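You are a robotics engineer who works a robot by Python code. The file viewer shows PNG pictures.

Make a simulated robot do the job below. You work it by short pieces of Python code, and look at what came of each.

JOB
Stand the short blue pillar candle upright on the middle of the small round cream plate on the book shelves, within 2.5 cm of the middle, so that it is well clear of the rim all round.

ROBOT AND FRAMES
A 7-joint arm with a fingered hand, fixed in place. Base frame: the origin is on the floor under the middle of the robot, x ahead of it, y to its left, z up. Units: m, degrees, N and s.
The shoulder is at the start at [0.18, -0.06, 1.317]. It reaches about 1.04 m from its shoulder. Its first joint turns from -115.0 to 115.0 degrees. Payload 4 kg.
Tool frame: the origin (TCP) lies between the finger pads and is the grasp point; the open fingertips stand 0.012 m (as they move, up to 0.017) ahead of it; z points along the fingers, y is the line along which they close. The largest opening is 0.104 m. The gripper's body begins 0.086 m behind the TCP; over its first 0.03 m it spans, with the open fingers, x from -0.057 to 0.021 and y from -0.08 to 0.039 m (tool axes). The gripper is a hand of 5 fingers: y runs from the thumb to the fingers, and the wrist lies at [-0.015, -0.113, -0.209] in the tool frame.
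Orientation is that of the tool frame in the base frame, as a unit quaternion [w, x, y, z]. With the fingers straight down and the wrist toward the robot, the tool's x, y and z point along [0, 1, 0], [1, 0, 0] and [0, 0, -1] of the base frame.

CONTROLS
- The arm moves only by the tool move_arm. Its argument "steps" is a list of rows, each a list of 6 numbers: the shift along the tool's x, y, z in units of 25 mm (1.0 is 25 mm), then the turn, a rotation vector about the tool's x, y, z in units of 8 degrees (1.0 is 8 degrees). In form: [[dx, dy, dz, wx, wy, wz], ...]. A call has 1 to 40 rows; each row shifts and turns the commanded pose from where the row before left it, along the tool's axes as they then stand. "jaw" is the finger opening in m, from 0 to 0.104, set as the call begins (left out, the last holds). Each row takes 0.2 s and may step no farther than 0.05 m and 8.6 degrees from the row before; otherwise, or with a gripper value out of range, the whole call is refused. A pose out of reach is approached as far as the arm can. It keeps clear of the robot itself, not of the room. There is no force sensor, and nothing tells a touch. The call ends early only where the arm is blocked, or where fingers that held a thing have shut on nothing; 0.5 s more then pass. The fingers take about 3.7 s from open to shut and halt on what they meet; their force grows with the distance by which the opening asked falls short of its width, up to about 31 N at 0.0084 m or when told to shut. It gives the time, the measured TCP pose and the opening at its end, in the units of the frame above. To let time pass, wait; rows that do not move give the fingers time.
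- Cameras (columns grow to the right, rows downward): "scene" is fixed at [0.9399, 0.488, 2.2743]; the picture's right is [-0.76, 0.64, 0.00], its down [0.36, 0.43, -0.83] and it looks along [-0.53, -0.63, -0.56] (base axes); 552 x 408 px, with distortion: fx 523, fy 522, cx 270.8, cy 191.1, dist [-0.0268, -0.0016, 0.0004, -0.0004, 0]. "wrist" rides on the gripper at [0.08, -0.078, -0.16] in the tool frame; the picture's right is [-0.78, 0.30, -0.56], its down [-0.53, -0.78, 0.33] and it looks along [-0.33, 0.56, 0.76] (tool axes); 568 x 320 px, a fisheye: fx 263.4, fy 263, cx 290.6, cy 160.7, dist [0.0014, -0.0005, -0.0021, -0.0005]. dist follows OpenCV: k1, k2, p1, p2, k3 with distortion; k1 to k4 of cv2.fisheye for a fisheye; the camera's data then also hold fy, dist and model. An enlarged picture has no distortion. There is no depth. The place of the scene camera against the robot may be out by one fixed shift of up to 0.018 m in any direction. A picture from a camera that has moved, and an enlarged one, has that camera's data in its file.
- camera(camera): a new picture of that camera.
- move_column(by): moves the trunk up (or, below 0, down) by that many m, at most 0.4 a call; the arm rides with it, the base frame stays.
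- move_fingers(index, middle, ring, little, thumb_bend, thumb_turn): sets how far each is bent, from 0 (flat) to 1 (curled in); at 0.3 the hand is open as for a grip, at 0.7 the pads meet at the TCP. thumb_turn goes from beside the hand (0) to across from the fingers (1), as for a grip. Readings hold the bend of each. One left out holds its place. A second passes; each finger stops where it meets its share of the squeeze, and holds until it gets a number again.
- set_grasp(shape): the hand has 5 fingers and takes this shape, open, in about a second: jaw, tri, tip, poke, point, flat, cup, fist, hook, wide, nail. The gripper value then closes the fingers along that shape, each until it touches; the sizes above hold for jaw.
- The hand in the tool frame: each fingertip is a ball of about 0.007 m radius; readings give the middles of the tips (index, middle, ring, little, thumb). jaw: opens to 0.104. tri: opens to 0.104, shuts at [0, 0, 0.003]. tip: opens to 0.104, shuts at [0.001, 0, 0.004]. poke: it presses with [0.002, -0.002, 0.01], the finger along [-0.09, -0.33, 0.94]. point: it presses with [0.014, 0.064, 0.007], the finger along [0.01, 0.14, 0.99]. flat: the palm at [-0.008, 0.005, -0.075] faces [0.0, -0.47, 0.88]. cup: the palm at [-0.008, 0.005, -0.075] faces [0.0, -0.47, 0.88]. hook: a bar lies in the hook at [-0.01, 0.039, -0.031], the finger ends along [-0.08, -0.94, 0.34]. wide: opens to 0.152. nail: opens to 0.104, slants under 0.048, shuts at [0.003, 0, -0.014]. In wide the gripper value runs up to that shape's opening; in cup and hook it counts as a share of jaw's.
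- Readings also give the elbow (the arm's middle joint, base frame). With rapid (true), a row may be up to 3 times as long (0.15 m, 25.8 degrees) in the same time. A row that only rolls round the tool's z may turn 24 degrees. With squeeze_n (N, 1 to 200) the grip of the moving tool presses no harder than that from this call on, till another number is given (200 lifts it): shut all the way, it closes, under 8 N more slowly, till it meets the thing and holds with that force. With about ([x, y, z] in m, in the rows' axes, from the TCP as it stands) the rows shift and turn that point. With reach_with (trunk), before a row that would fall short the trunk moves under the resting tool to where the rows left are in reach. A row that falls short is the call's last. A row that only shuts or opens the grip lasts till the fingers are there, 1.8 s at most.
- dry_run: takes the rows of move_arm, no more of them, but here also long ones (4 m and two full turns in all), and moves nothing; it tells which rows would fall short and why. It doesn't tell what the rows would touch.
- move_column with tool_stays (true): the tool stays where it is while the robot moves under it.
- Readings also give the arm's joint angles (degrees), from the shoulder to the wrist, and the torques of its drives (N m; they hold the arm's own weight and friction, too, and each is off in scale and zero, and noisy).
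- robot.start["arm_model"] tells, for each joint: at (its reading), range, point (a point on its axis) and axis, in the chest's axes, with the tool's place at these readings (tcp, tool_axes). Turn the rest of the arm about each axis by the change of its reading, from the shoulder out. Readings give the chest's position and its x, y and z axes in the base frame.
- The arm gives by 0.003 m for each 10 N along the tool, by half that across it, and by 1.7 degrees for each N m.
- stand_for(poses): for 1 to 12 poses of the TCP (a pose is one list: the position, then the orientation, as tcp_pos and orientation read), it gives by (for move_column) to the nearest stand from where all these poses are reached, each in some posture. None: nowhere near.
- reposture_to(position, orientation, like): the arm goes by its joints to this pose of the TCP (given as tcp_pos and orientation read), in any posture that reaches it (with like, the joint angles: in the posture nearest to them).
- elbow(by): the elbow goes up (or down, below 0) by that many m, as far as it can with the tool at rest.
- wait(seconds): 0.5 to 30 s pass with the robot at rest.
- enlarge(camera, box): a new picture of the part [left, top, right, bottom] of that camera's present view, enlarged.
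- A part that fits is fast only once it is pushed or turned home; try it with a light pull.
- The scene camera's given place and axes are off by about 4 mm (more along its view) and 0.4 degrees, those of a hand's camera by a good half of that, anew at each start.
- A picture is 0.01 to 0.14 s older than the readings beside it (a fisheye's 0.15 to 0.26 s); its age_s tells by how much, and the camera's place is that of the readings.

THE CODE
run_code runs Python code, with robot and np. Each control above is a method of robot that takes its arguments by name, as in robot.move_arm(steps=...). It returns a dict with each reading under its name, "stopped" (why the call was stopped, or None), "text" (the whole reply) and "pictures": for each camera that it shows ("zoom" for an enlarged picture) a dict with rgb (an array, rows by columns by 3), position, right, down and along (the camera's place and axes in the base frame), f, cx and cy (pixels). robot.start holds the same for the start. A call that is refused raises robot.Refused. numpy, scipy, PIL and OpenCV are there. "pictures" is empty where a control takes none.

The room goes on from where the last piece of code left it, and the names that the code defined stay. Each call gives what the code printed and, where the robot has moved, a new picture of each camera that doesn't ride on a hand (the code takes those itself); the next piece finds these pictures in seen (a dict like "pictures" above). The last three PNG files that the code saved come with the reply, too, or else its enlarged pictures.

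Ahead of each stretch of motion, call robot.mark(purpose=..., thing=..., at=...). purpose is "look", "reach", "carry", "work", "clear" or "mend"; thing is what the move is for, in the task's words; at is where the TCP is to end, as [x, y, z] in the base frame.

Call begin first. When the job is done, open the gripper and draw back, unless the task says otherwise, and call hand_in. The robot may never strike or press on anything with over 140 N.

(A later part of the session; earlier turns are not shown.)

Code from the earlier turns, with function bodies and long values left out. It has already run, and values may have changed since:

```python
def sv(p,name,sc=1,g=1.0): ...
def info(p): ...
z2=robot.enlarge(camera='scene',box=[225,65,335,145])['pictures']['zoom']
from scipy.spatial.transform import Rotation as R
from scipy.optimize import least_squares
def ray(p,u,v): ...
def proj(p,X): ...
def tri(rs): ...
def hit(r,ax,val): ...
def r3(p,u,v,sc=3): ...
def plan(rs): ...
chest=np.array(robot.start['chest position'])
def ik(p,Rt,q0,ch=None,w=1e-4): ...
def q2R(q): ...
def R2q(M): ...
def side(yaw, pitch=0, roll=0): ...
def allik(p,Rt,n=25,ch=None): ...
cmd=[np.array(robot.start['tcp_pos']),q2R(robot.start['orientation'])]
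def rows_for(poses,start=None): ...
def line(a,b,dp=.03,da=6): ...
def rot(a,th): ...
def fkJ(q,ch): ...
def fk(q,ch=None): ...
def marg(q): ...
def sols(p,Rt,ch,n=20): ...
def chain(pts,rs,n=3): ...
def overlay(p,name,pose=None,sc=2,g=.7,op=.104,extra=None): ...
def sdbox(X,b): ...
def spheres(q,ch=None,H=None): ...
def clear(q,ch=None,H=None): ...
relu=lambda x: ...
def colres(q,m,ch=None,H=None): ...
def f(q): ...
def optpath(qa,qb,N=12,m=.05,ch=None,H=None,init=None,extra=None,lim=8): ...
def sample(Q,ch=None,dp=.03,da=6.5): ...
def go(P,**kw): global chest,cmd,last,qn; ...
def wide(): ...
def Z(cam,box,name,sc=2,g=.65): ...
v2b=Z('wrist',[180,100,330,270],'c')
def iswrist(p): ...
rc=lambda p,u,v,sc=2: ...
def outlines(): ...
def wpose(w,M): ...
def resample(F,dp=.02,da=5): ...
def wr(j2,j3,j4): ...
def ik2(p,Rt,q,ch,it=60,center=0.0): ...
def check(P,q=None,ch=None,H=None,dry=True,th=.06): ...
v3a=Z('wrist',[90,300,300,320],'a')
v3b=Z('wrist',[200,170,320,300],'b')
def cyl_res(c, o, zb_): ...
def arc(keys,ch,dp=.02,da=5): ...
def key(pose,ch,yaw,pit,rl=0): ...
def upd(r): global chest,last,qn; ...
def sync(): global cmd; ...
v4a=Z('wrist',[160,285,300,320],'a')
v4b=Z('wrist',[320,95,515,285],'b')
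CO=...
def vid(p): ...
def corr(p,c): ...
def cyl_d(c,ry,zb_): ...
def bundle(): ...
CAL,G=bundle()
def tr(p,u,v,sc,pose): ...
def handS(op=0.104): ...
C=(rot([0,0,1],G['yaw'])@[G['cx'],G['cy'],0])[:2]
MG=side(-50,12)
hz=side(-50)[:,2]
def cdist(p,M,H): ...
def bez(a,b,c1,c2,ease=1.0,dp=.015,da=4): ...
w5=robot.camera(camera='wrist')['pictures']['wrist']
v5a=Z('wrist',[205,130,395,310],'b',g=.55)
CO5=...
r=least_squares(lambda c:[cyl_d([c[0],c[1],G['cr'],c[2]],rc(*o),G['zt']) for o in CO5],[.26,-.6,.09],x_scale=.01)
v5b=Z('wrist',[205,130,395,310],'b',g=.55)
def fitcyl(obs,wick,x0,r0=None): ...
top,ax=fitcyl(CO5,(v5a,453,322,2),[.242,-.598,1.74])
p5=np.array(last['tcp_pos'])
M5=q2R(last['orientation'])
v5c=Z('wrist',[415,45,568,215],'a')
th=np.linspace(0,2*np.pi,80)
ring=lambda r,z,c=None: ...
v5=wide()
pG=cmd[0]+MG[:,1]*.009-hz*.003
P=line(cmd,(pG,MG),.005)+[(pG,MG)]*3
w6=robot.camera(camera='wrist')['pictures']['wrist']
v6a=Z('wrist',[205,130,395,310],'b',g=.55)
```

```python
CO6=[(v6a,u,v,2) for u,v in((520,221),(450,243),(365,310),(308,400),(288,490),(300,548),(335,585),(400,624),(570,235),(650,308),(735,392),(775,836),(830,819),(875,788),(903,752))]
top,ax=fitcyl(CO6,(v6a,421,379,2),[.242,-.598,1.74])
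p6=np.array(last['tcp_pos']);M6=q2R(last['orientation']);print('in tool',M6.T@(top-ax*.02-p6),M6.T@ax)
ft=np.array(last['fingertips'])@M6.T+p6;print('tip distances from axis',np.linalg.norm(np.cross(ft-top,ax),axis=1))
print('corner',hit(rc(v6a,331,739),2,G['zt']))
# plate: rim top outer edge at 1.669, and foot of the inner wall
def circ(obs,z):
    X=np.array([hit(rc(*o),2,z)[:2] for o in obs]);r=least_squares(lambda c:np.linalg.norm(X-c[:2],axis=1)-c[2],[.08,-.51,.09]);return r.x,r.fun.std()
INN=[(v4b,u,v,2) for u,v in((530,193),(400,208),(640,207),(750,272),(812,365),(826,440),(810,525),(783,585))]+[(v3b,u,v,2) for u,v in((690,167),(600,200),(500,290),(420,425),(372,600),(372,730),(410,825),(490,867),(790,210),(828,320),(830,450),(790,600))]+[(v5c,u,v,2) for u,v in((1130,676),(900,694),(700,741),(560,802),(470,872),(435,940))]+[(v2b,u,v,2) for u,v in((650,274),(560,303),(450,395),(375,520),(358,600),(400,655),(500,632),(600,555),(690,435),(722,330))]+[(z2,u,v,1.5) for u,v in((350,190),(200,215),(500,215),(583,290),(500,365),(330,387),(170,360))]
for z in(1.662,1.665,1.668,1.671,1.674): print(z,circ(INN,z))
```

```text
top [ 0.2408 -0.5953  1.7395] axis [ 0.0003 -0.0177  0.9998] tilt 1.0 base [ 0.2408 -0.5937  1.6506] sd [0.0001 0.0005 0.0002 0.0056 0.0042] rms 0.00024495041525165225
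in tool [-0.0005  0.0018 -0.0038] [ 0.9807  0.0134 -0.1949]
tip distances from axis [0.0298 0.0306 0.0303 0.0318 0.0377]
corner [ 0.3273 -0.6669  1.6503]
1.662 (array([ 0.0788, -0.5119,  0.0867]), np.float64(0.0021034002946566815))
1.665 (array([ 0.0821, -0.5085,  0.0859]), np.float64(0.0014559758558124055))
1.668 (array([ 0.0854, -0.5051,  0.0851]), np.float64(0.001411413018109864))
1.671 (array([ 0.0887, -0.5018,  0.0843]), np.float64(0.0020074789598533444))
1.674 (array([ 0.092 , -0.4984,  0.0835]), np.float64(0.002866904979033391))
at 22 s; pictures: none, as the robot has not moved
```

```python
PC=np.array([.084,-.5068])
FOOT=[(v5c,1130,702,2),(v5c,900,714,2),(v5c,700,760,2),(w5,1300,168,2.5),(w5,1200,200,2.5),(w5,1120,275,2.5),(z2,350,207,1.5),(z2,450,218,1.5),(v2b,620,292,2)]
for o in FOOT:
    zs=np.linspace(1.645,1.668,100);d=[abs(np.linalg.norm(hit(rc(*o),2,z)[:2]-PC)-.0855) for z in zs];print(round(zs[np.argmin(d)],4),end=' ')
cb=np.array([0,0,-.004])   # candle axis in the tool frame, at grip height
MP=side(-96,12);pPl=np.r_[PC-(MP@cb)[:2],cmd[0][2]+.009]
up=np.array([0,0,1.]);a=(cmd[0]+up*.016,MG);b=(pPl+up*.016,MP)
P7=[(cmd[0]+up*.003,MG),(cmd[0]+up*.009,MG),a]+bez(a,b,a[0]+up*.04+[-.01,0.005,0],b[0]+up*.03+[.02,-.03,0],dp=.016,da=4.5)
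P8=line(b,(pPl,MP),.005)
hzP=side(-96)[:,2];bk=(pPl-hzP*.04+up*.012,side(-98,11))
P9=line((pPl,MP),bk,.012)
k=key(bk,chest,-98,11);print(k)
P9+=arc([k,[-55,.217,1.785,-104,11,0],[-36,.228,1.81,-110,13,0]],chest)
print(len(P7),len(P8),len(P9))
check(P7+P8+P9,H=handS(.06),th=.045)
print([(round(np.linalg.norm((p+M@cb)[:2]-PC),3),round(p[2]-cmd[0][2]+1.6503,3)) for p,M in P7])
```

```text
1.6582 1.6578 1.6562 1.6613 1.6631 1.6641 1.6592 1.6589 1.6606 [np.float64(-75.5405405736346), np.float64(0.22837289533850144), np.float64(1.7661546722819828), -98, 11, 0]
16 4 12
[ 0.245 -0.598  1.723] cam [ 0.21 -0.44  1.83] [ -21.   30. -131.  117.  102.   29.   -2.] 0.0 {'wall': 0.043, 'shelves': 0.025, 'plate': 0.008, 'back': 0.033}
[ 0.245 -0.598  1.729] cam [ 0.21 -0.44  1.84] [ -15.   33. -130.  116.  102.   34.    2.] 0.0 {'wall': 0.034, 'shelves': 0.031, 'plate': 0.014, 'back': 0.033}
[ 0.245 -0.598  1.736] cam [ 0.21 -0.44  1.85] [ -12.   35. -130.  115.  101.   38.    5.] 0.0 {'wall': 0.028, 'shelves': 0.038, 'plate': 0.021, 'back': 0.033}
[ 0.239 -0.595  1.746] cam [ 0.22 -0.44  1.86] [ -10.   38. -131.  114.   97.   36.   12.] 0.0 {'wall': 0.019, 'plate': 0.03, 'back': 0.037}
[ 0.227 -0.59   1.754] cam [ 0.22 -0.43  1.87] [  -9.   41. -132.  113.   93.   35.   18.] 0.0 {'wall': 0.017, 'plate': 0.036, 'back': 0.044}
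[ 0.214 -0.585  1.76 ] cam [ 0.22 -0.42  1.87] [  -8.   42. -133.  113.   89.   34.   23.] 0.0 {'wall': 0.018, 'plate': 0.041}
[ 0.2   -0.578  1.763] cam [ 0.21 -0.42  1.88] [  -8.   43. -135.  113.   86.   33.   27.] 0.0 {'wall': 0.02, 'plate': 0.044}
[ 0.186 -0.572  1.766] cam [ 0.21 -0.41  1.88] [  -7.   44. -136.  113.   83.   32.   30.] 0.0 {'wall': 0.022}
[ 0.172 -0.566  1.767] cam [ 0.2  -0.41  1.88] [  -6.   45. -136.  114.   80.   31.   33.] 0.0 {'wall': 0.024}
[ 0.158 -0.559  1.767] cam [ 0.2  -0.4   1.88] [  -6.   46. -137.  114.   77.   30.   36.] 0.0 {'wall': 0.026}
[ 0.144 -0.552  1.766] cam [ 0.19 -0.4   1.88] [  -5.   46. -138.  114.   74.   29.   39.] 0.0 {'wall': 0.028}
[ 0.13  -0.544  1.765] cam [ 0.18 -0.39  1.88] [  -5.   47. -138.  115.   71.   29.   42.] 0.0 {'wall': 0.029}
[ 0.117 -0.537  1.762] cam [ 0.18 -0.39  1.87] [  -4.   48. -139.  116.   68.   28.   45.] 0.0 {'wall': 0.029, 'plate': 0.043}
[ 0.104 -0.529  1.758] cam [ 0.17 -0.39  1.87] [  -3.   49. -139.  117.   65.   27.   49.] 0.0 {'wall': 0.028, 'plate': 0.039}
[ 0.092 -0.52   1.753] cam [ 0.17 -0.38  1.86] [  -1.   51. -139.  117.   61.   26.   53.] 0.0 {'wall': 0.025, 'plate': 0.033}
[ 0.084 -0.511  1.745] cam [ 0.17 -0.38  1.86] [   0.   53. -139.  118.   57.   26.   59.] 0.0 {'wall': 0.019, 'plate': 0.026}
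[ 0.084 -0.511  1.741] cam [ 0.17 -0.38  1.85] [  -1.   53. -139.  119.   54.   24.   61.] 0.0 {'wall': 0.022, 'shelves': 0.043, 'plate': 0.022}
[ 0.084 -0.511  1.737] cam [ 0.17 -0.38  1.85] [  -2.   52. -138.  120.   53.   23.   63.] 0.0 {'wall': 0.024, 'shelves': 0.039, 'plate': 0.018}
[ 0.084 -0.511  1.733] cam [ 0.17 -0.38  1.84] [  -3.   52. -138.  120.   51.   22.   64.] 0.0 {'wall': 0.024, 'shelves': 0.035, 'plate': 0.014}
[ 0.084 -0.511  1.729] cam [ 0.17 -0.38  1.84] [  -4.   51. -138.  121.   50.   21.   65.] 0.0 {'wall': 0.025, 'shelves': 0.031, 'plate': 0.01}
[ 0.085 -0.501  1.732] cam [ 0.18 -0.37  1.84] [  -5.   52. -139.  121.   49.   21.   66.] 0.0 {'wall': 0.027, 'shelves': 0.034, 'plate': 0.013}
[ 0.086 -0.491  1.735] cam [ 0.18 -0.36  1.85] [  -6.   52. -141.  122.   47.   21.   67.] 0.0 {'wall': 0.031, 'shelves': 0.037, 'plate': 0.015}
[ 0.087 -0.481  1.738] cam [ 0.18 -0.35  1.85] [  -7.   53. -142.  122.   45.   22.   69.] 0.0 {'wall': 0.035, 'shelves': 0.04, 'plate': 0.018}
[ 0.088 -0.471  1.741] cam [ 0.18 -0.34  1.85] [  -8.   54. -143.  123.   43.   22.   70.] 0.0 {'wall': 0.04, 'shelves': 0.043, 'plate': 0.021}
[ 0.101 -0.457  1.746] cam [ 0.2  -0.33  1.85] [  -9.   57. -145.  122.   39.   25.   75.] 0.0 {'wall': 0.035, 'plate': 0.026}
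[ 0.113 -0.443  1.75 ] cam [ 0.22 -0.32  1.86] [ -10.   59. -146.  122.   33.   28.   81.] 0.0 {'wall': 0.027, 'plate': 0.031}
[ 0.125 -0.428  1.755] cam [ 0.23 -0.3   1.86] [ -14.   59. -147.  121.   22.   29.   91.] 0.0 {'wall': 0.023, 'plate': 0.037}
[ 0.136 -0.412  1.76 ] cam [ 0.24 -0.29  1.87] [ -20.   58. -147.  121.    6.   31.  105.] 0.0 {'wall': 0.025}
[ 0.147 -0.397  1.764] cam [ 0.26 -0.28  1.87] [ -26.   57. -147.  120.   -5.   35.  116.] 0.0 {'wall': 0.031}
[ 0.158 -0.381  1.769] cam [ 0.27 -0.27  1.88] [ -30.   57. -147.  118.  -13.   40.  123.] 0.0 {'wall': 0.038}
[ 0.169 -0.366  1.773] cam [ 0.29 -0.26  1.89] [ -34.   57. -147.  117.  -18.   45.  127.] 0.0 {'wall': 0.04}
[ 0.179 -0.349  1.778] cam [ 0.3  -0.25  1.89] [ -37.   57. -146.  116.  -22.   50.  130.] 0.0 {}
every row is in reach
fingertips at the last pose, as now bent (base frame): [[0.149, -0.344, 1.782], [0.149, -0.34, 1.766], [0.151, -0.333, 1.751], [0.159, -0.319, 1.738], [0.211, -0.364, 1.777]]
[(np.float64(0.181), np.float64(1.653)), (np.float64(0.181), np.float64(1.659)), (np.float64(0.181), np.float64(1.666)), (np.float64(0.175), np.float64(1.677)), (np.float64(0.162), np.float64(1.685)), (np.float64(0.148), np.float64(1.69)), (np.float64(0.133), np.float64(1.694)), (np.float64(0.118), np.float64(1.696)), (np.float64(0.102), np.float64(1.697)), (np.float64(0.087), np.float64(1.697)), (np.float64(0.072), np.float64(1.696)), (np.float64(0.056), np.float64(1.695)), (np.float64(0.041), np.float64(1.692)), (np.float64(0.027), np.float64(1.689)), (np.float64(0.012), np.float64(1.683)), (np.float64(0.0), np.float64(1.675))]
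at 22 s; pictures: scene
```

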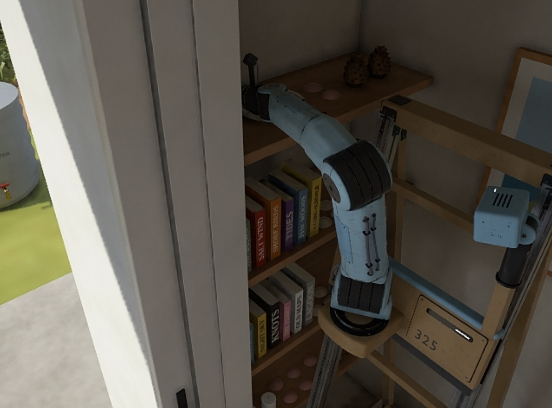

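```python
robot.mark(purpose='carry',thing='short blue pillar candle',at=pPl.tolist())
go(P7[:4],jaw=.046)
v7a=Z('wrist',[205,130,395,310],'b',g=.55)
```

```text
clock: 23.9
tcp_pos: [0.2369, -0.5951, 1.7462]
orientation: [0.288, 0.691, -0.356, 0.559]
gripper_width: 0.0468
shape: jaw
bend: [0.53, 0.51, 0.52, 0.56, 0.53, 1.0]
fingertips: [[0.0065, 0.0303, 0.0041], [-0.0108, 0.0314, 0.0043], [-0.0285, 0.0309, 0.0001], [-0.043, 0.028, -0.0119], [0.001, -0.0335, 0.0036]]
joint angles: [-27.5, 28.1, -135.0, 114.0, 90.4, 21.0, 9.5]
joint torques: [-0.9, -3.04, -3.5, -12.67, 0.41, -0.62, 0.11]
elbow: [0.3396, -0.004, 1.7586]
joints allow a turn about the tool's z of: [0.0, 0.0]
trunk travel left (down, up): [-0.906, 0.004]
chest position: [0.1707, -0.0013, 1.3706]
chest axes: [[1.0, 0.0, -0.0005], [0.0, 1.0, 0.0006], [0.0005, -0.0006, 1.0]]
err [-0.0016  0.0002 -0.0002] [ 0.0453  0.0329 -0.1201]
at 24 s; pictures: scene, b.png
```

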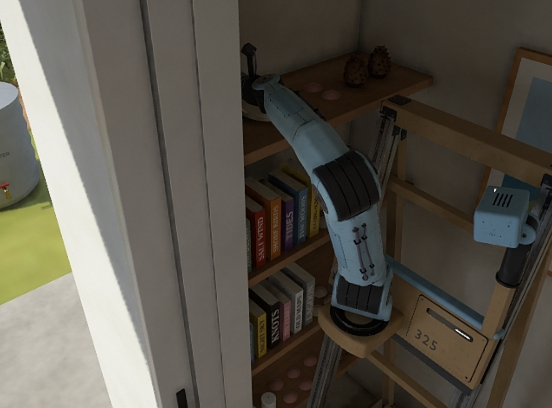

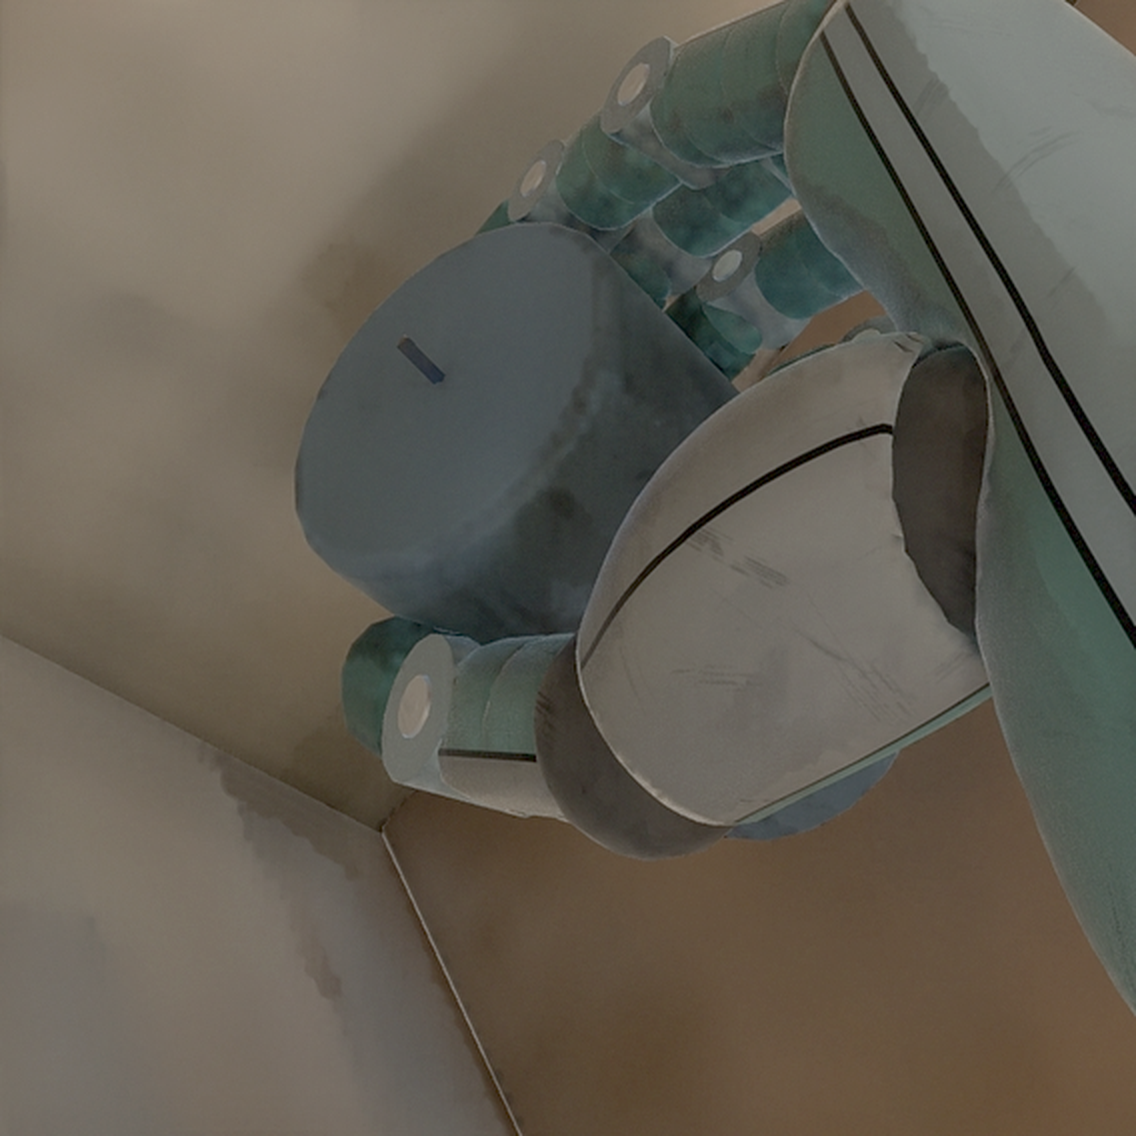

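```python
go(P7[4:]);print(clear(qn,H=handS(.05)))
w8=robot.camera(camera='wrist')['pictures']['wrist'];sv(w8,'a.png',2.5,.6)
v8a=Z('wrist',[205,130,395,310],'b',g=.55)
s8=Z('scene',[230,55,330,130],'c',g=.55)
```

```text
clock: 27.0
tcp_pos: [0.0825, -0.5109, 1.7447]
orientation: [-0.468, -0.521, 0.577, -0.42]
gripper_width: 0.0469
shape: jaw
bend: [0.53, 0.52, 0.52, 0.56, 0.51, 1.0]
fingertips: [[0.0054, 0.0289, 0.0044], [-0.0108, 0.0314, 0.0043], [-0.0265, 0.0313, 0.0005], [-0.043, 0.028, -0.0119], [0.001, -0.0335, 0.0036]]
joint angles: [3.2, 55.3, -139.7, 118.4, 61.3, 29.0, 55.8]
joint torques: [-0.89, -13.02, -6.18, -10.62, 0.24, -1.57, 0.13]
elbow: [0.4985, -0.1051, 1.6366]
joints allow a turn about the tool's z of: [150.0, -360.0]
trunk travel left (down, up): [-0.906, 0.004]
chest position: [0.1708, -0.0014, 1.3706]
chest axes: [[1.0, 0.0, -0.0006], [0.0, 1.0, 0.0006], [0.0006, -0.0006, 1.0]]
err [-0.0011 -0.0002 -0.0003] [0.0806 0.163  0.0226]
{'wall': 0.013, 'shelves': 0.048, 'plate': 0.027, 'upper': 0.129, 'back': 0.141, 'frame': 0.122, 'head': 0.108}
at 27 s; pictures: scene, a.png, b.png, c.png
```

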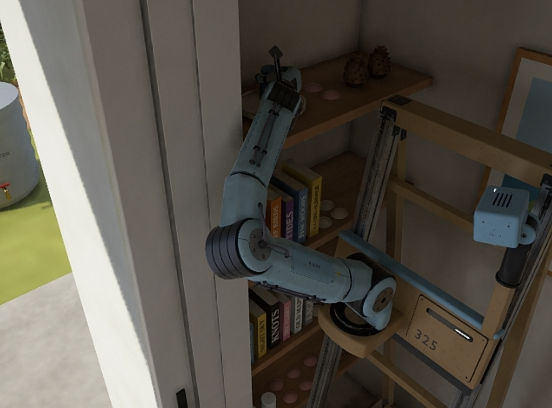

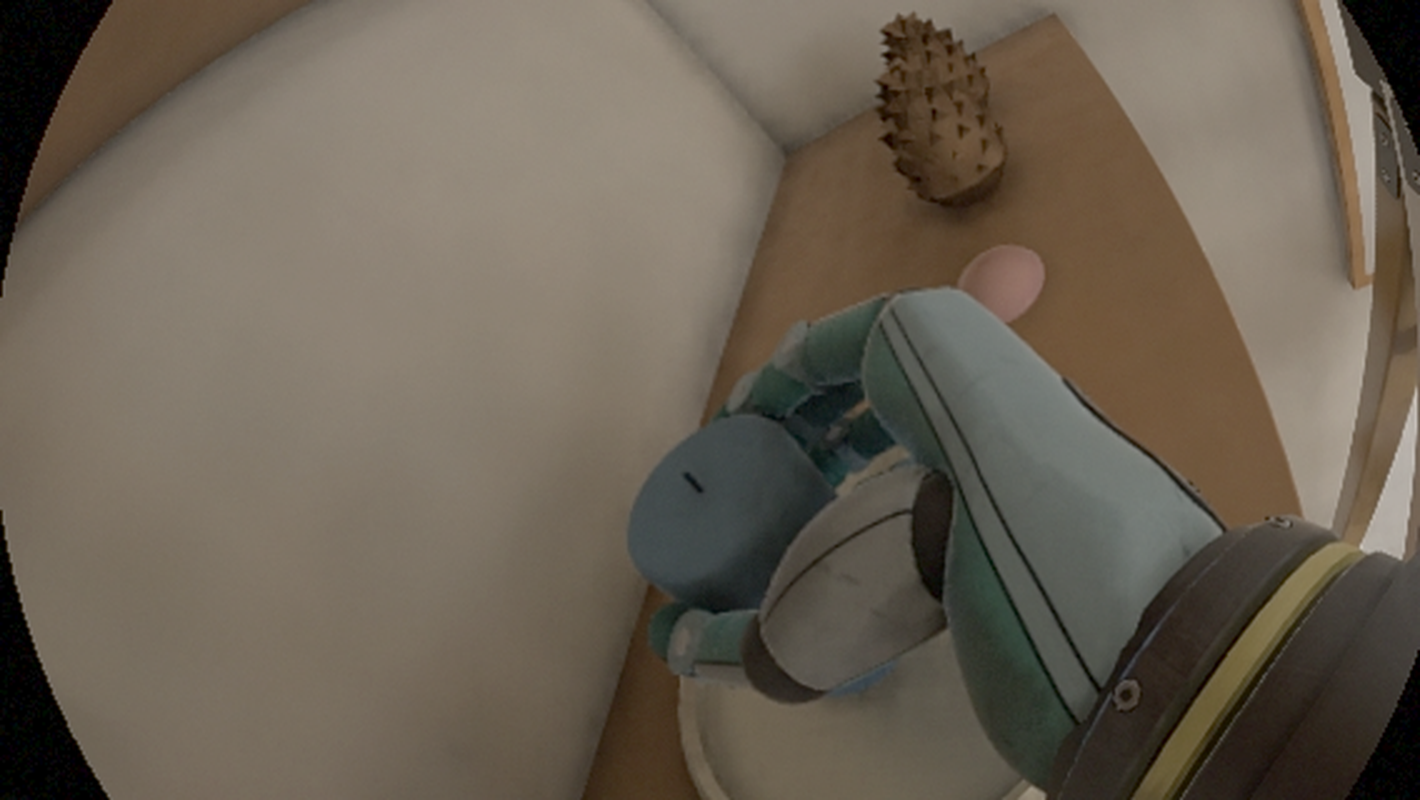

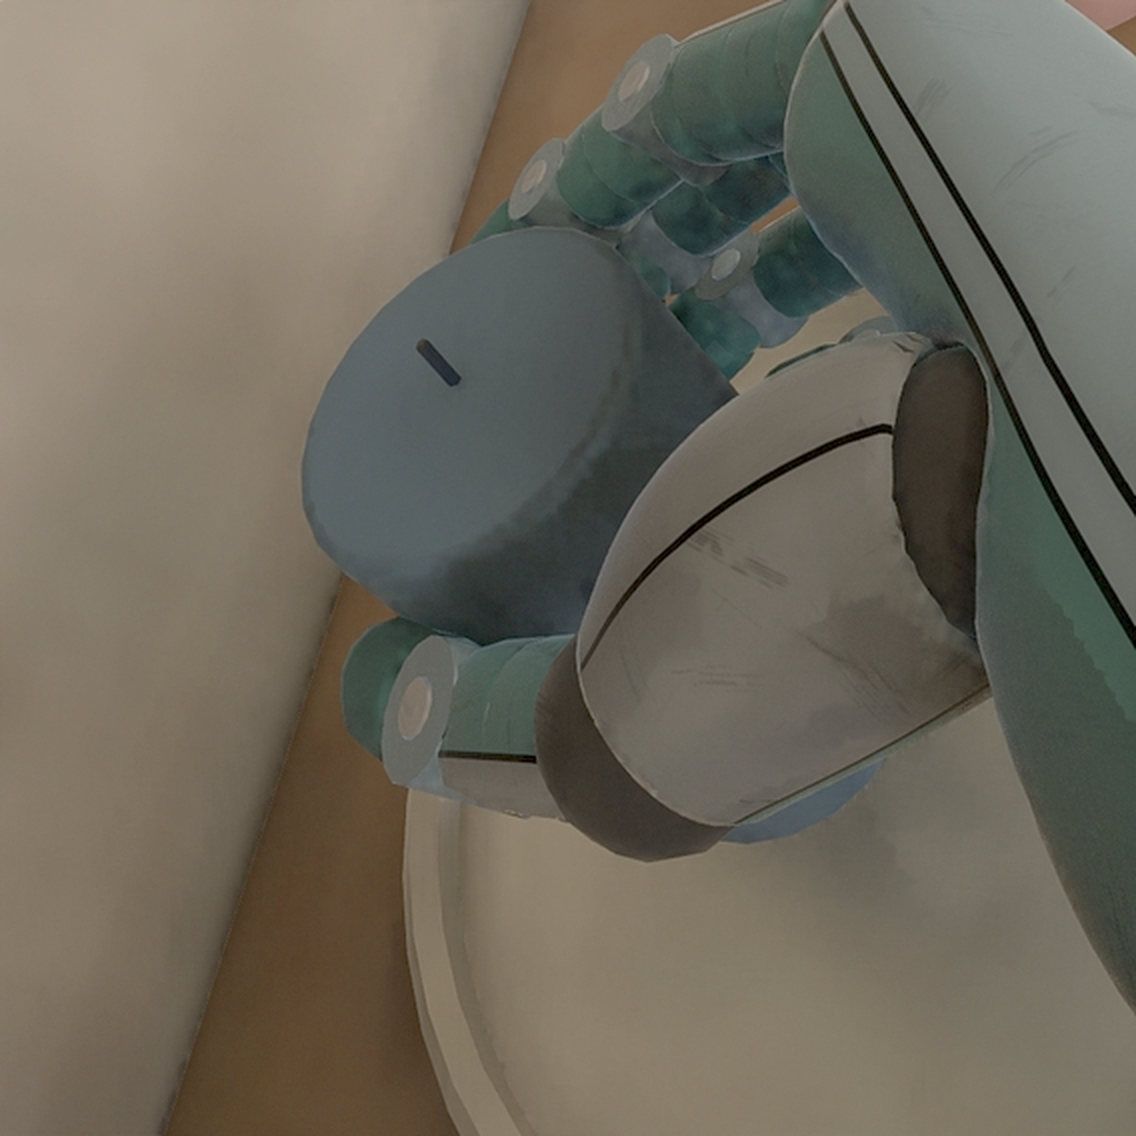

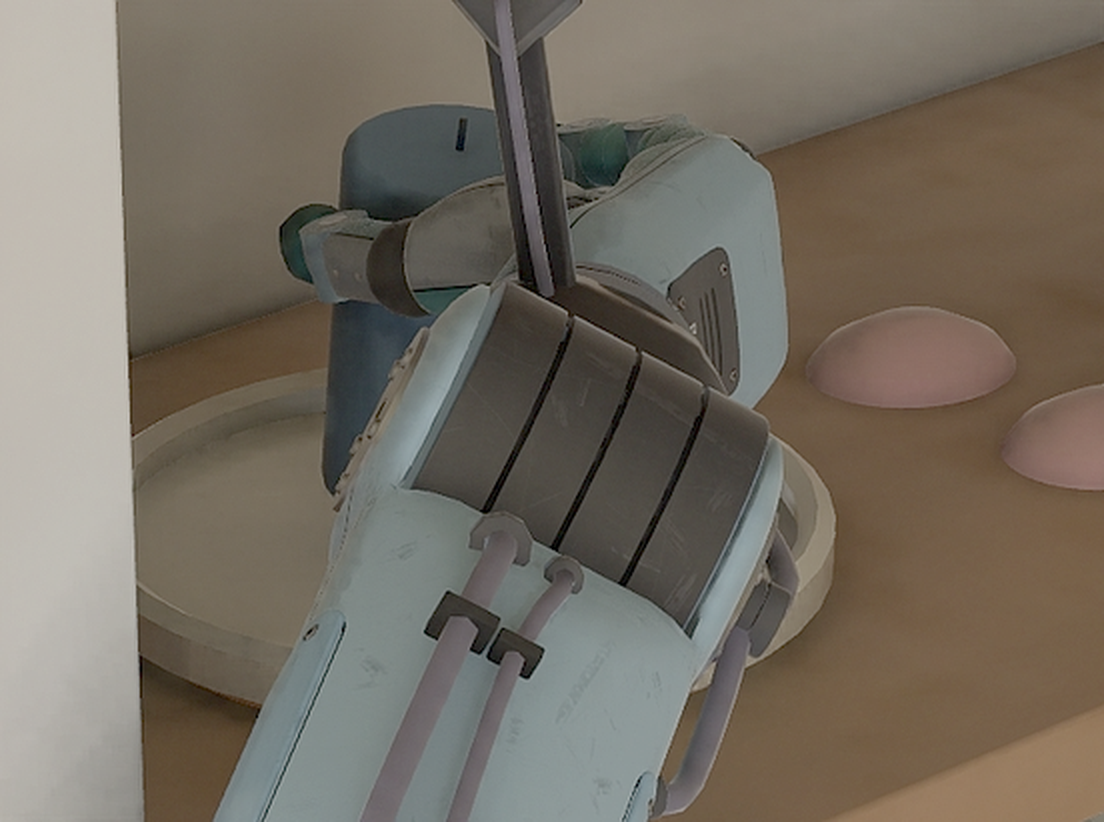

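```python
CO8=[(v8a,u,v,2) for u,v in((545,226),(470,246),(385,303),(325,390),(302,480),(318,543),(400,616),(612,246),(670,308),(735,392),(750,843),(800,832),(850,801),(880,765))]+[(s8,u,v,2) for u,v in()]
top,ax=fitcyl(CO8,(v8a,454,380,2),[.08,-.5,1.76])
p8=np.array(last['tcp_pos']);M8=q2R(last['orientation']);print('in tool',M8.T@(top-ax*.02-p8),M8.T@ax)
print('wick stereo',tri([rc(v8a,454,380),rc(s8,460,149)]))
INN8=[(v8a,u,v,2) for u,v in((440,810),(441,910),(461,1010),(490,1085),(520,1130))]+[(w8,1030,788,2.5)]
for z in(1.665,1.667,1.669): print(z,circ(INN+INN8,z))
for o in [(v8a,461,820,2),(v8a,463,910,2),(v8a,480,1005,2),(v8a,503,1075,2)]:
    zs=np.linspace(1.645,1.668,100);d=[abs(np.linalg.norm(hit(rc(*o),2,z)[:2]-PC)-.0855) for z in zs];print(round(zs[np.argmin(d)],4),end=' ')
print([round(np.linalg.norm(hit(rc(*o),2,1.667)[:2]-PC),4) for o in INN8])
s8b=Z('scene',[180,90,340,290],'c',g=.6)
```

```text
top [ 0.0846 -0.5022  1.7615] axis [-0.0218  0.1031  0.9944] tilt 6.0 base [ 0.0865 -0.5114  1.6731] sd [0.0003 0.0004 0.0002 0.0056 0.0042] rms 0.00020955511597253225
in tool [-0.0045 -0.0018 -0.006 ] [ 0.9514  0.0354 -0.3058]
wick stereo (array([ 0.086 , -0.5013,  1.7631]), [np.float64(0.0005461530649908526), np.float64(0.0005461530649908234)])
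1.665 (array([ 0.0822, -0.5082,  0.0859]), np.float64(0.001579584672404709))
1.667 (array([ 0.0843, -0.506 ,  0.0853]), np.float64(0.0013875097635253056))
1.669 (array([ 0.0863, -0.5038,  0.0846]), np.float64(0.0015428693895604816))
1.6582 1.6582 1.6582 1.6589 [np.float64(0.0833), np.float64(0.0837), np.float64(0.084), np.float64(0.0844), np.float64(0.0839), np.float64(0.0893)]
at 27 s; pictures: c.png
```

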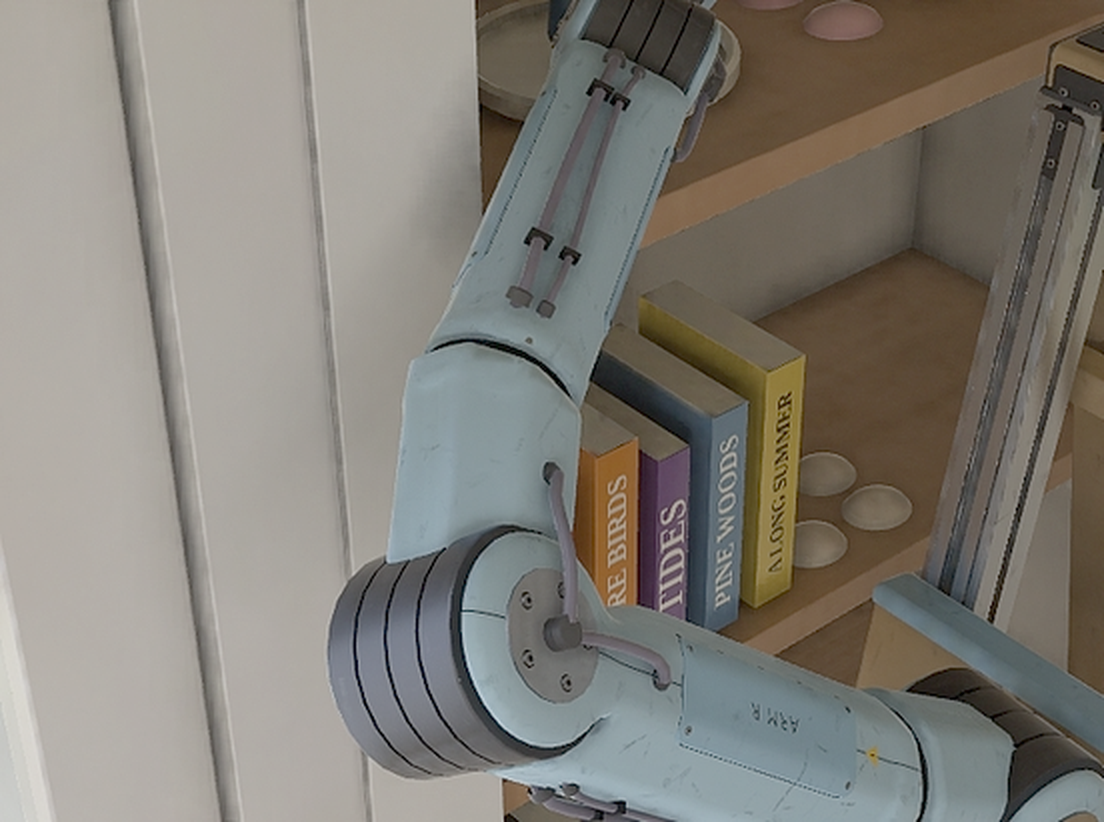

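```python
PC=np.array([.085,-.5058])
base=top-ax*G['chh'];bt=M8.T@(base-p8);at=M8.T@ax
v=np.cross(cmd[1]@at,up);dR=R.from_rotvec(v/np.linalg.norm(v)*(np.arcsin(np.linalg.norm(v))+np.radians(.8))).as_matrix()
MP2=rot([0,0,1],np.radians(2))@dR@cmd[1];pPl2=np.r_[PC,1.6575]-MP2@bt
print(pPl2,key((pPl2,MP2),chest,0,0))
robot.mark(purpose='carry',thing='short blue pillar candle',at=pPl2.tolist())
upd(robot.elbow(by=.06));print(clear(qn,H=handS(.05)));sync()
mid=(pPl2+up*.006,MP2)
P8=line(cmd,mid,.005,2.5)+line(mid,(pPl2,MP2),.0031)
dr=robot.dry_run(steps=rows_for(P8))['text'];print(dr)
if dr.startswith('every') and last['stopped'] is None:
    go(P8);print(clear(qn,H=handS(.05)))
v9a=Z('wrist',[205,130,395,310],'b',g=.55)
s9=Z('scene',[230,55,330,130],'c',g=.55)
```

```text
[ 0.083  -0.5137  1.7288] [np.float64(-81.0986157979501), np.float64(0.26273713109457075), np.float64(1.7765778529431762), 0, 0, 0]
clock: 28.7
tcp_pos: [0.0826, -0.5108, 1.7449]
orientation: [-0.468, -0.52, 0.577, -0.421]
gripper_width: 0.0461
shape: jaw
bend: [0.53, 0.52, 0.52, 0.56, 0.51, 1.0]
fingertips: [[0.0054, 0.0289, 0.0044], [-0.0108, 0.0314, 0.0043], [-0.0265, 0.0313, 0.0005], [-0.043, 0.028, -0.0119], [0.001, -0.0335, 0.0036]]
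joint angles: [-12.9, 44.5, -138.2, 118.5, 18.9, 16.7, 91.9]
joint torques: [-1.89, -10.1, -4.52, -11.24, -0.2, -1.89, 0.1]
elbow: [0.4444, -0.0244, 1.6938]
trunk travel left (down, up): [-0.906, 0.004]
chest position: [0.1704, 0.0001, 1.3712]
chest axes: [[1.0, 0.0, -0.0005], [0.0, 1.0, 0.0005], [0.0005, -0.0005, 1.0]]
err [-0.001  -0.0001 -0.0001] [-0.0392  0.0552  0.01  ]
{'wall': 0.036, 'shelves': 0.048, 'plate': 0.026, 'upper': 0.13, 'back': 0.142, 'frame': 0.122, 'head': 0.107}
sync [-0.0002  0.0004 -0.0005] [ 0.0108 -0.0001 -0.0251]
every row is in reach
fingertips at the last pose, as now bent (base frame): [[0.054, -0.518, 1.735], [0.052, -0.513, 1.718], [0.052, -0.504, 1.705], [0.055, -0.487, 1.693], [0.116, -0.52, 1.727]]
clock: 30.4
tcp_pos: [0.0833, -0.5142, 1.7294]
orientation: [-0.437, -0.561, 0.587, -0.388]
gripper_width: 0.037
shape: jaw
bend: [0.58, 0.56, 0.53, 0.56, 0.55, 1.0]
fingertips: [[0.0063, 0.0237, 0.0038], [-0.0103, 0.0245, 0.0041], [-0.0273, 0.029, 0.0015], [-0.043, 0.028, -0.0119], [0.0, -0.0272, 0.0028]]
joint angles: [-14.4, 42.3, -138.2, 117.8, 16.2, 19.3, 87.8]
joint torques: [-1.29, -8.83, -4.16, -9.95, -0.16, -1.37, -0.02]
elbow: [0.432, -0.023, 1.7042]
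joints allow a turn about the tool's z of: [150.0, -360.0]
trunk travel left (down, up): [-0.906, 0.004]
chest position: [0.1704, 0.0002, 1.3712]
chest axes: [[1.0, 0.0, -0.0005], [0.0, 1.0, 0.0005], [0.0005, -0.0005, 1.0]]
err [ 0.0003 -0.0005  0.0006] [-0.0711 -0.293  -0.1585]
{'wall': 0.042, 'shelves': 0.037, 'plate': 0.015, 'upper': 0.132, 'back': 0.141, 'frame': 0.122, 'head': 0.107}
at 30 s; pictures: scene, b.png, c.png
```

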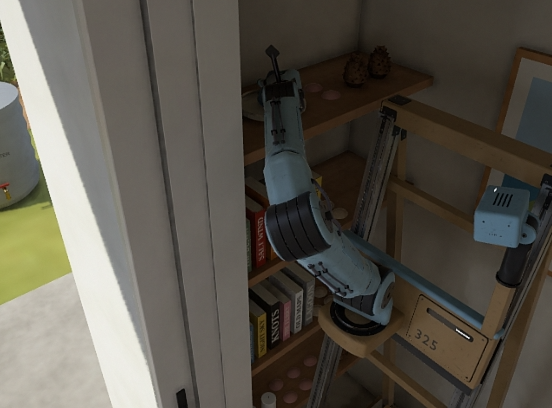

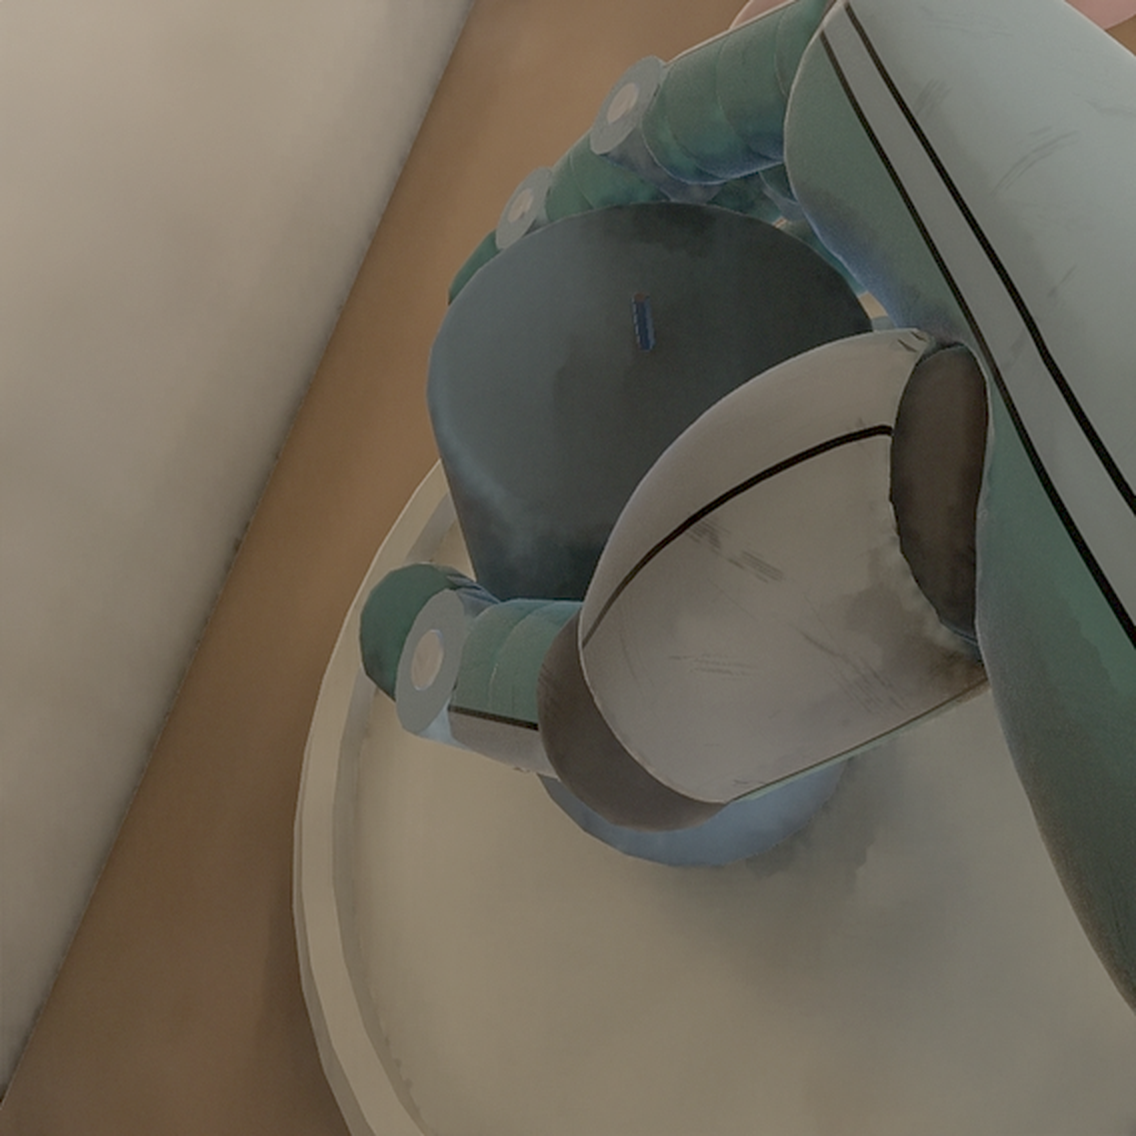

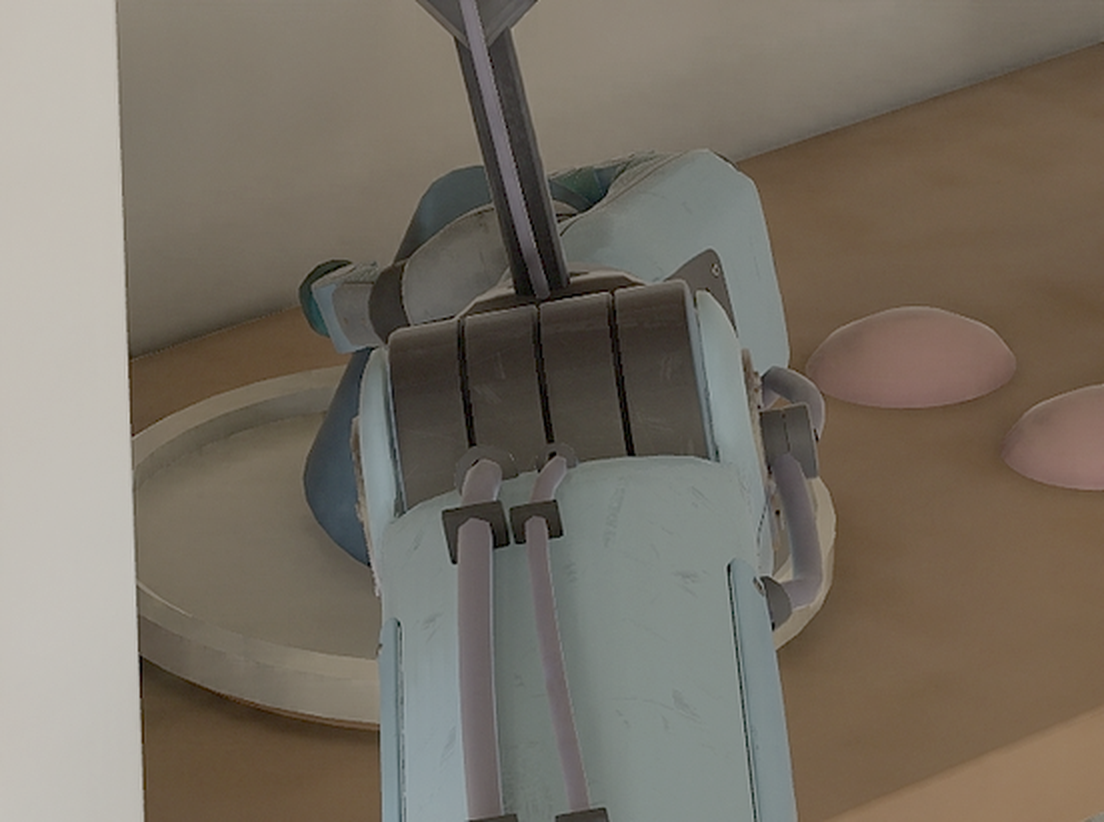

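```python
CO9=[(v9a,u,v,2) for u,v in((665,201),(570,214),(500,253),(448,310),(427,385),(440,458),(472,565),(760,218),(830,265),(868,318),(545,785),(590,838),(650,862),(720,866),(790,838),(830,795))]
top,ax=fitcyl(CO9,(v9a,646,345,2),[.075,-.48,1.745])
p9=np.array(last['tcp_pos']);M9=q2R(last['orientation']);base=top-ax*G['chh']
print('in tool top',M9.T@(top-p9),'base',M9.T@(base-p9),'axis',M9.T@ax)
low=base-G['cr']*(up-ax*ax[2])/np.linalg.norm(up-ax*ax[2]);print('lowest point',low)
ft=np.array(last['fingertips'])@M9.T+p9;print('tip distances from axis',np.linalg.norm(np.cross(ft-top,ax),axis=1),'below top',(top-ft)@ax)
def cylines(top,ax):
    u=np.cross(ax,[1,0,0]);u/=np.linalg.norm(u);v=np.cross(ax,u);c=G['cr']*(np.outer(np.cos(th),u)+np.outer(np.sin(th),v))
    return [top+c,top-ax*G['chh']/2+c,top-ax*G['chh']+c]
v9b=Z('wrist',[205,130,395,310],'b',g=.55)
overlay(corr(s9,CAL),'c.png',g=.55,extra=cylines(top,ax));overlay(corr(v9b,CAL),'b.png',g=.55,extra=cylines(top,ax))
```

```text
top [ 0.1165 -0.4609  1.7721] axis [ 0.3212 -0.1717  0.9313] tilt 21.4 base [ 0.0879 -0.4456  1.6893] sd [0.0002 0.0002 0.0002 0.0041 0.0053] rms 0.003628469113650497
in tool top [ 0.0238 -0.0278 -0.0665] base [-0.0598 -0.0012 -0.0524] axis [ 0.9407 -0.2998 -0.1584]
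lowest point [ 0.1108 -0.4579  1.6792]
tip distances from axis [0.0778 0.0735 0.0686 0.0527 0.0651] below top [0.0431 0.059  0.0759 0.0882 0.0336]
at 30 s; pictures: c.png, b.png
```

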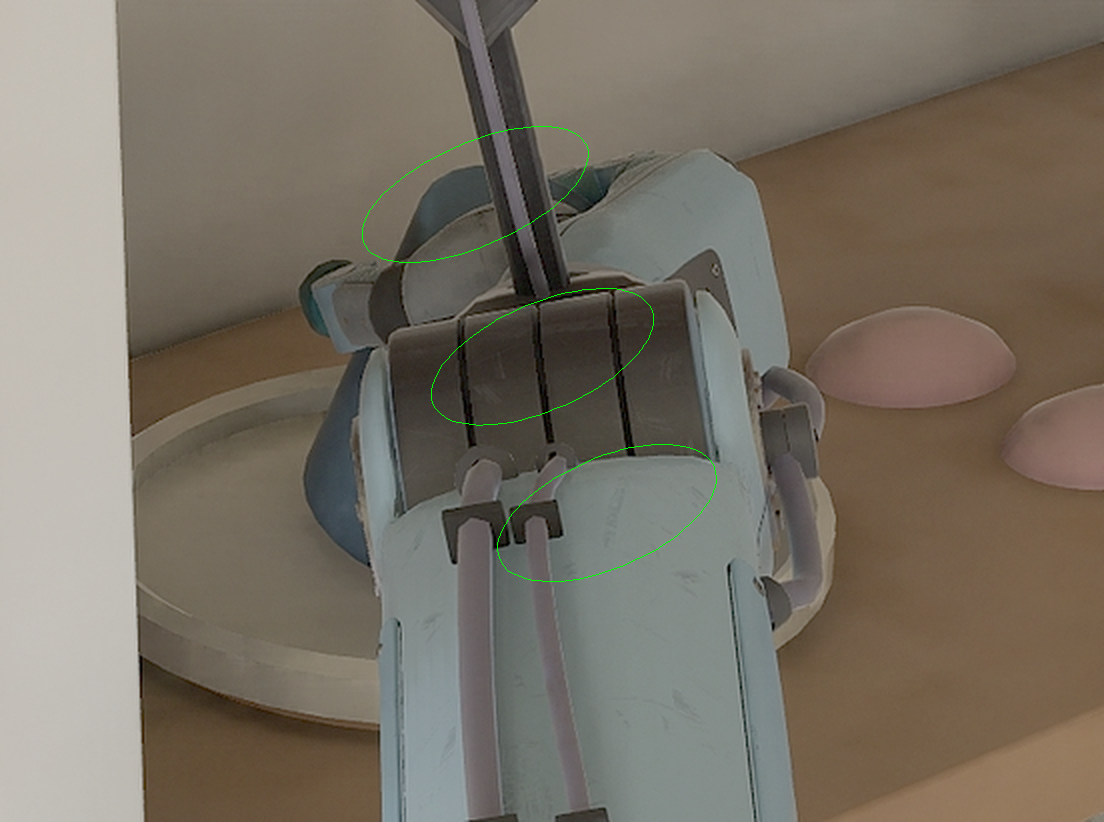

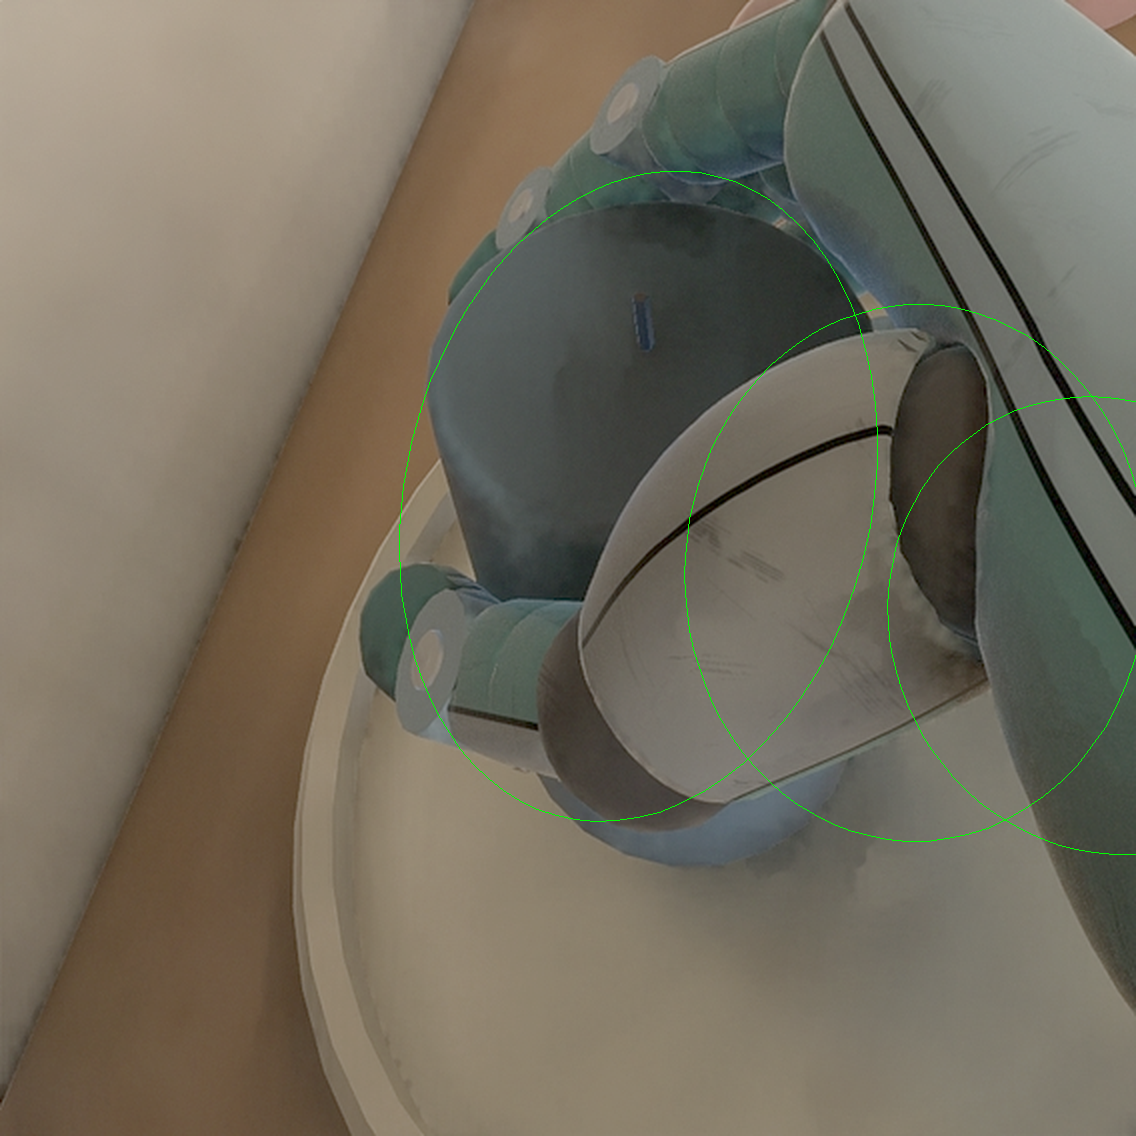

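```python
def fitcyl(obs,wick,x0,t0=(0,0)):
    def f(x):
        Mx=R.from_rotvec([x[3],x[4],0]).as_matrix();o=[]
        for ob in obs:
            a,d=rc(*ob);o.append(cyl_d([0,0,G['cr'],G['chh']],(Mx.T@(a-x[:3]),Mx.T@d),-G['chh'])*(1 if iswrist(ob[0]) else .4))
        if wick is None: return np.array(o)
        a,d=rc(*wick);return np.r_[o,np.cross(x[:3]-a,d)]
    x0=np.r_[x0,t0]
    r=least_squares(lambda d:f(x0+d),np.zeros(5),x_scale=[.005,.005,.005,.1,.1]);x=x0+r.x
    ax=R.from_rotvec([x[3],x[4],0]).as_matrix()[:,2]
    print('top',x[:3],'axis',ax,'tilt',np.degrees(np.arccos(ax[2])).round(1),'base',x[:3]-ax*G['chh'],'rms',r.fun.std());return x[:3],ax
CO9s=[(s9,u,v,2) for u,v in((480,165),(435,182),(405,240),(340,380),(310,450),(304,485),(325,535),(360,563))]
top,ax=fitcyl(CO9+CO9s,(v9a,646,345,2),[.075,-.48,1.745],(-.35,-.1))
def report():
    global base,low
    p=np.array(last['tcp_pos']);M=q2R(last['orientation']);base=top-ax*G['chh']
    print('in tool top',M.T@(top-p),'base',M.T@(base-p),'axis',M.T@ax)
    low=base-G['cr']*(up-ax*ax[2])/np.linalg.norm(up-ax*ax[2]);print('lowest point',low)
    ft=np.array(last['fingertips'])@M.T+p;print('tip distances from axis',np.linalg.norm(np.cross(ft-top,ax),axis=1),'below top',(top-ft)@ax)
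report()
overlay(corr(s9,CAL),'c.png',g=.55,extra=cylines(top,ax));overlay(corr(v9b,CAL),'b.png',g=.55,extra=cylines(top,ax))
```

```text
top [ 0.0805 -0.4803  1.745 ] axis [-0.1037  0.4127  0.9049] tilt 25.2 base [ 0.0897 -0.517   1.6646] rms 0.0002661260199606004
in tool top [ 0.0039  0.0057 -0.0368] base [-0.0605 -0.0088  0.0227] axis [ 0.7247  0.1639 -0.6693]
lowest point [ 0.0836 -0.4925  1.6527]
tip distances from axis [0.0383 0.0321 0.0317 0.0333 0.0382] below top [0.0225 0.0346 0.0445 0.047  0.0348]
at 30 s; pictures: c.png, b.png
```

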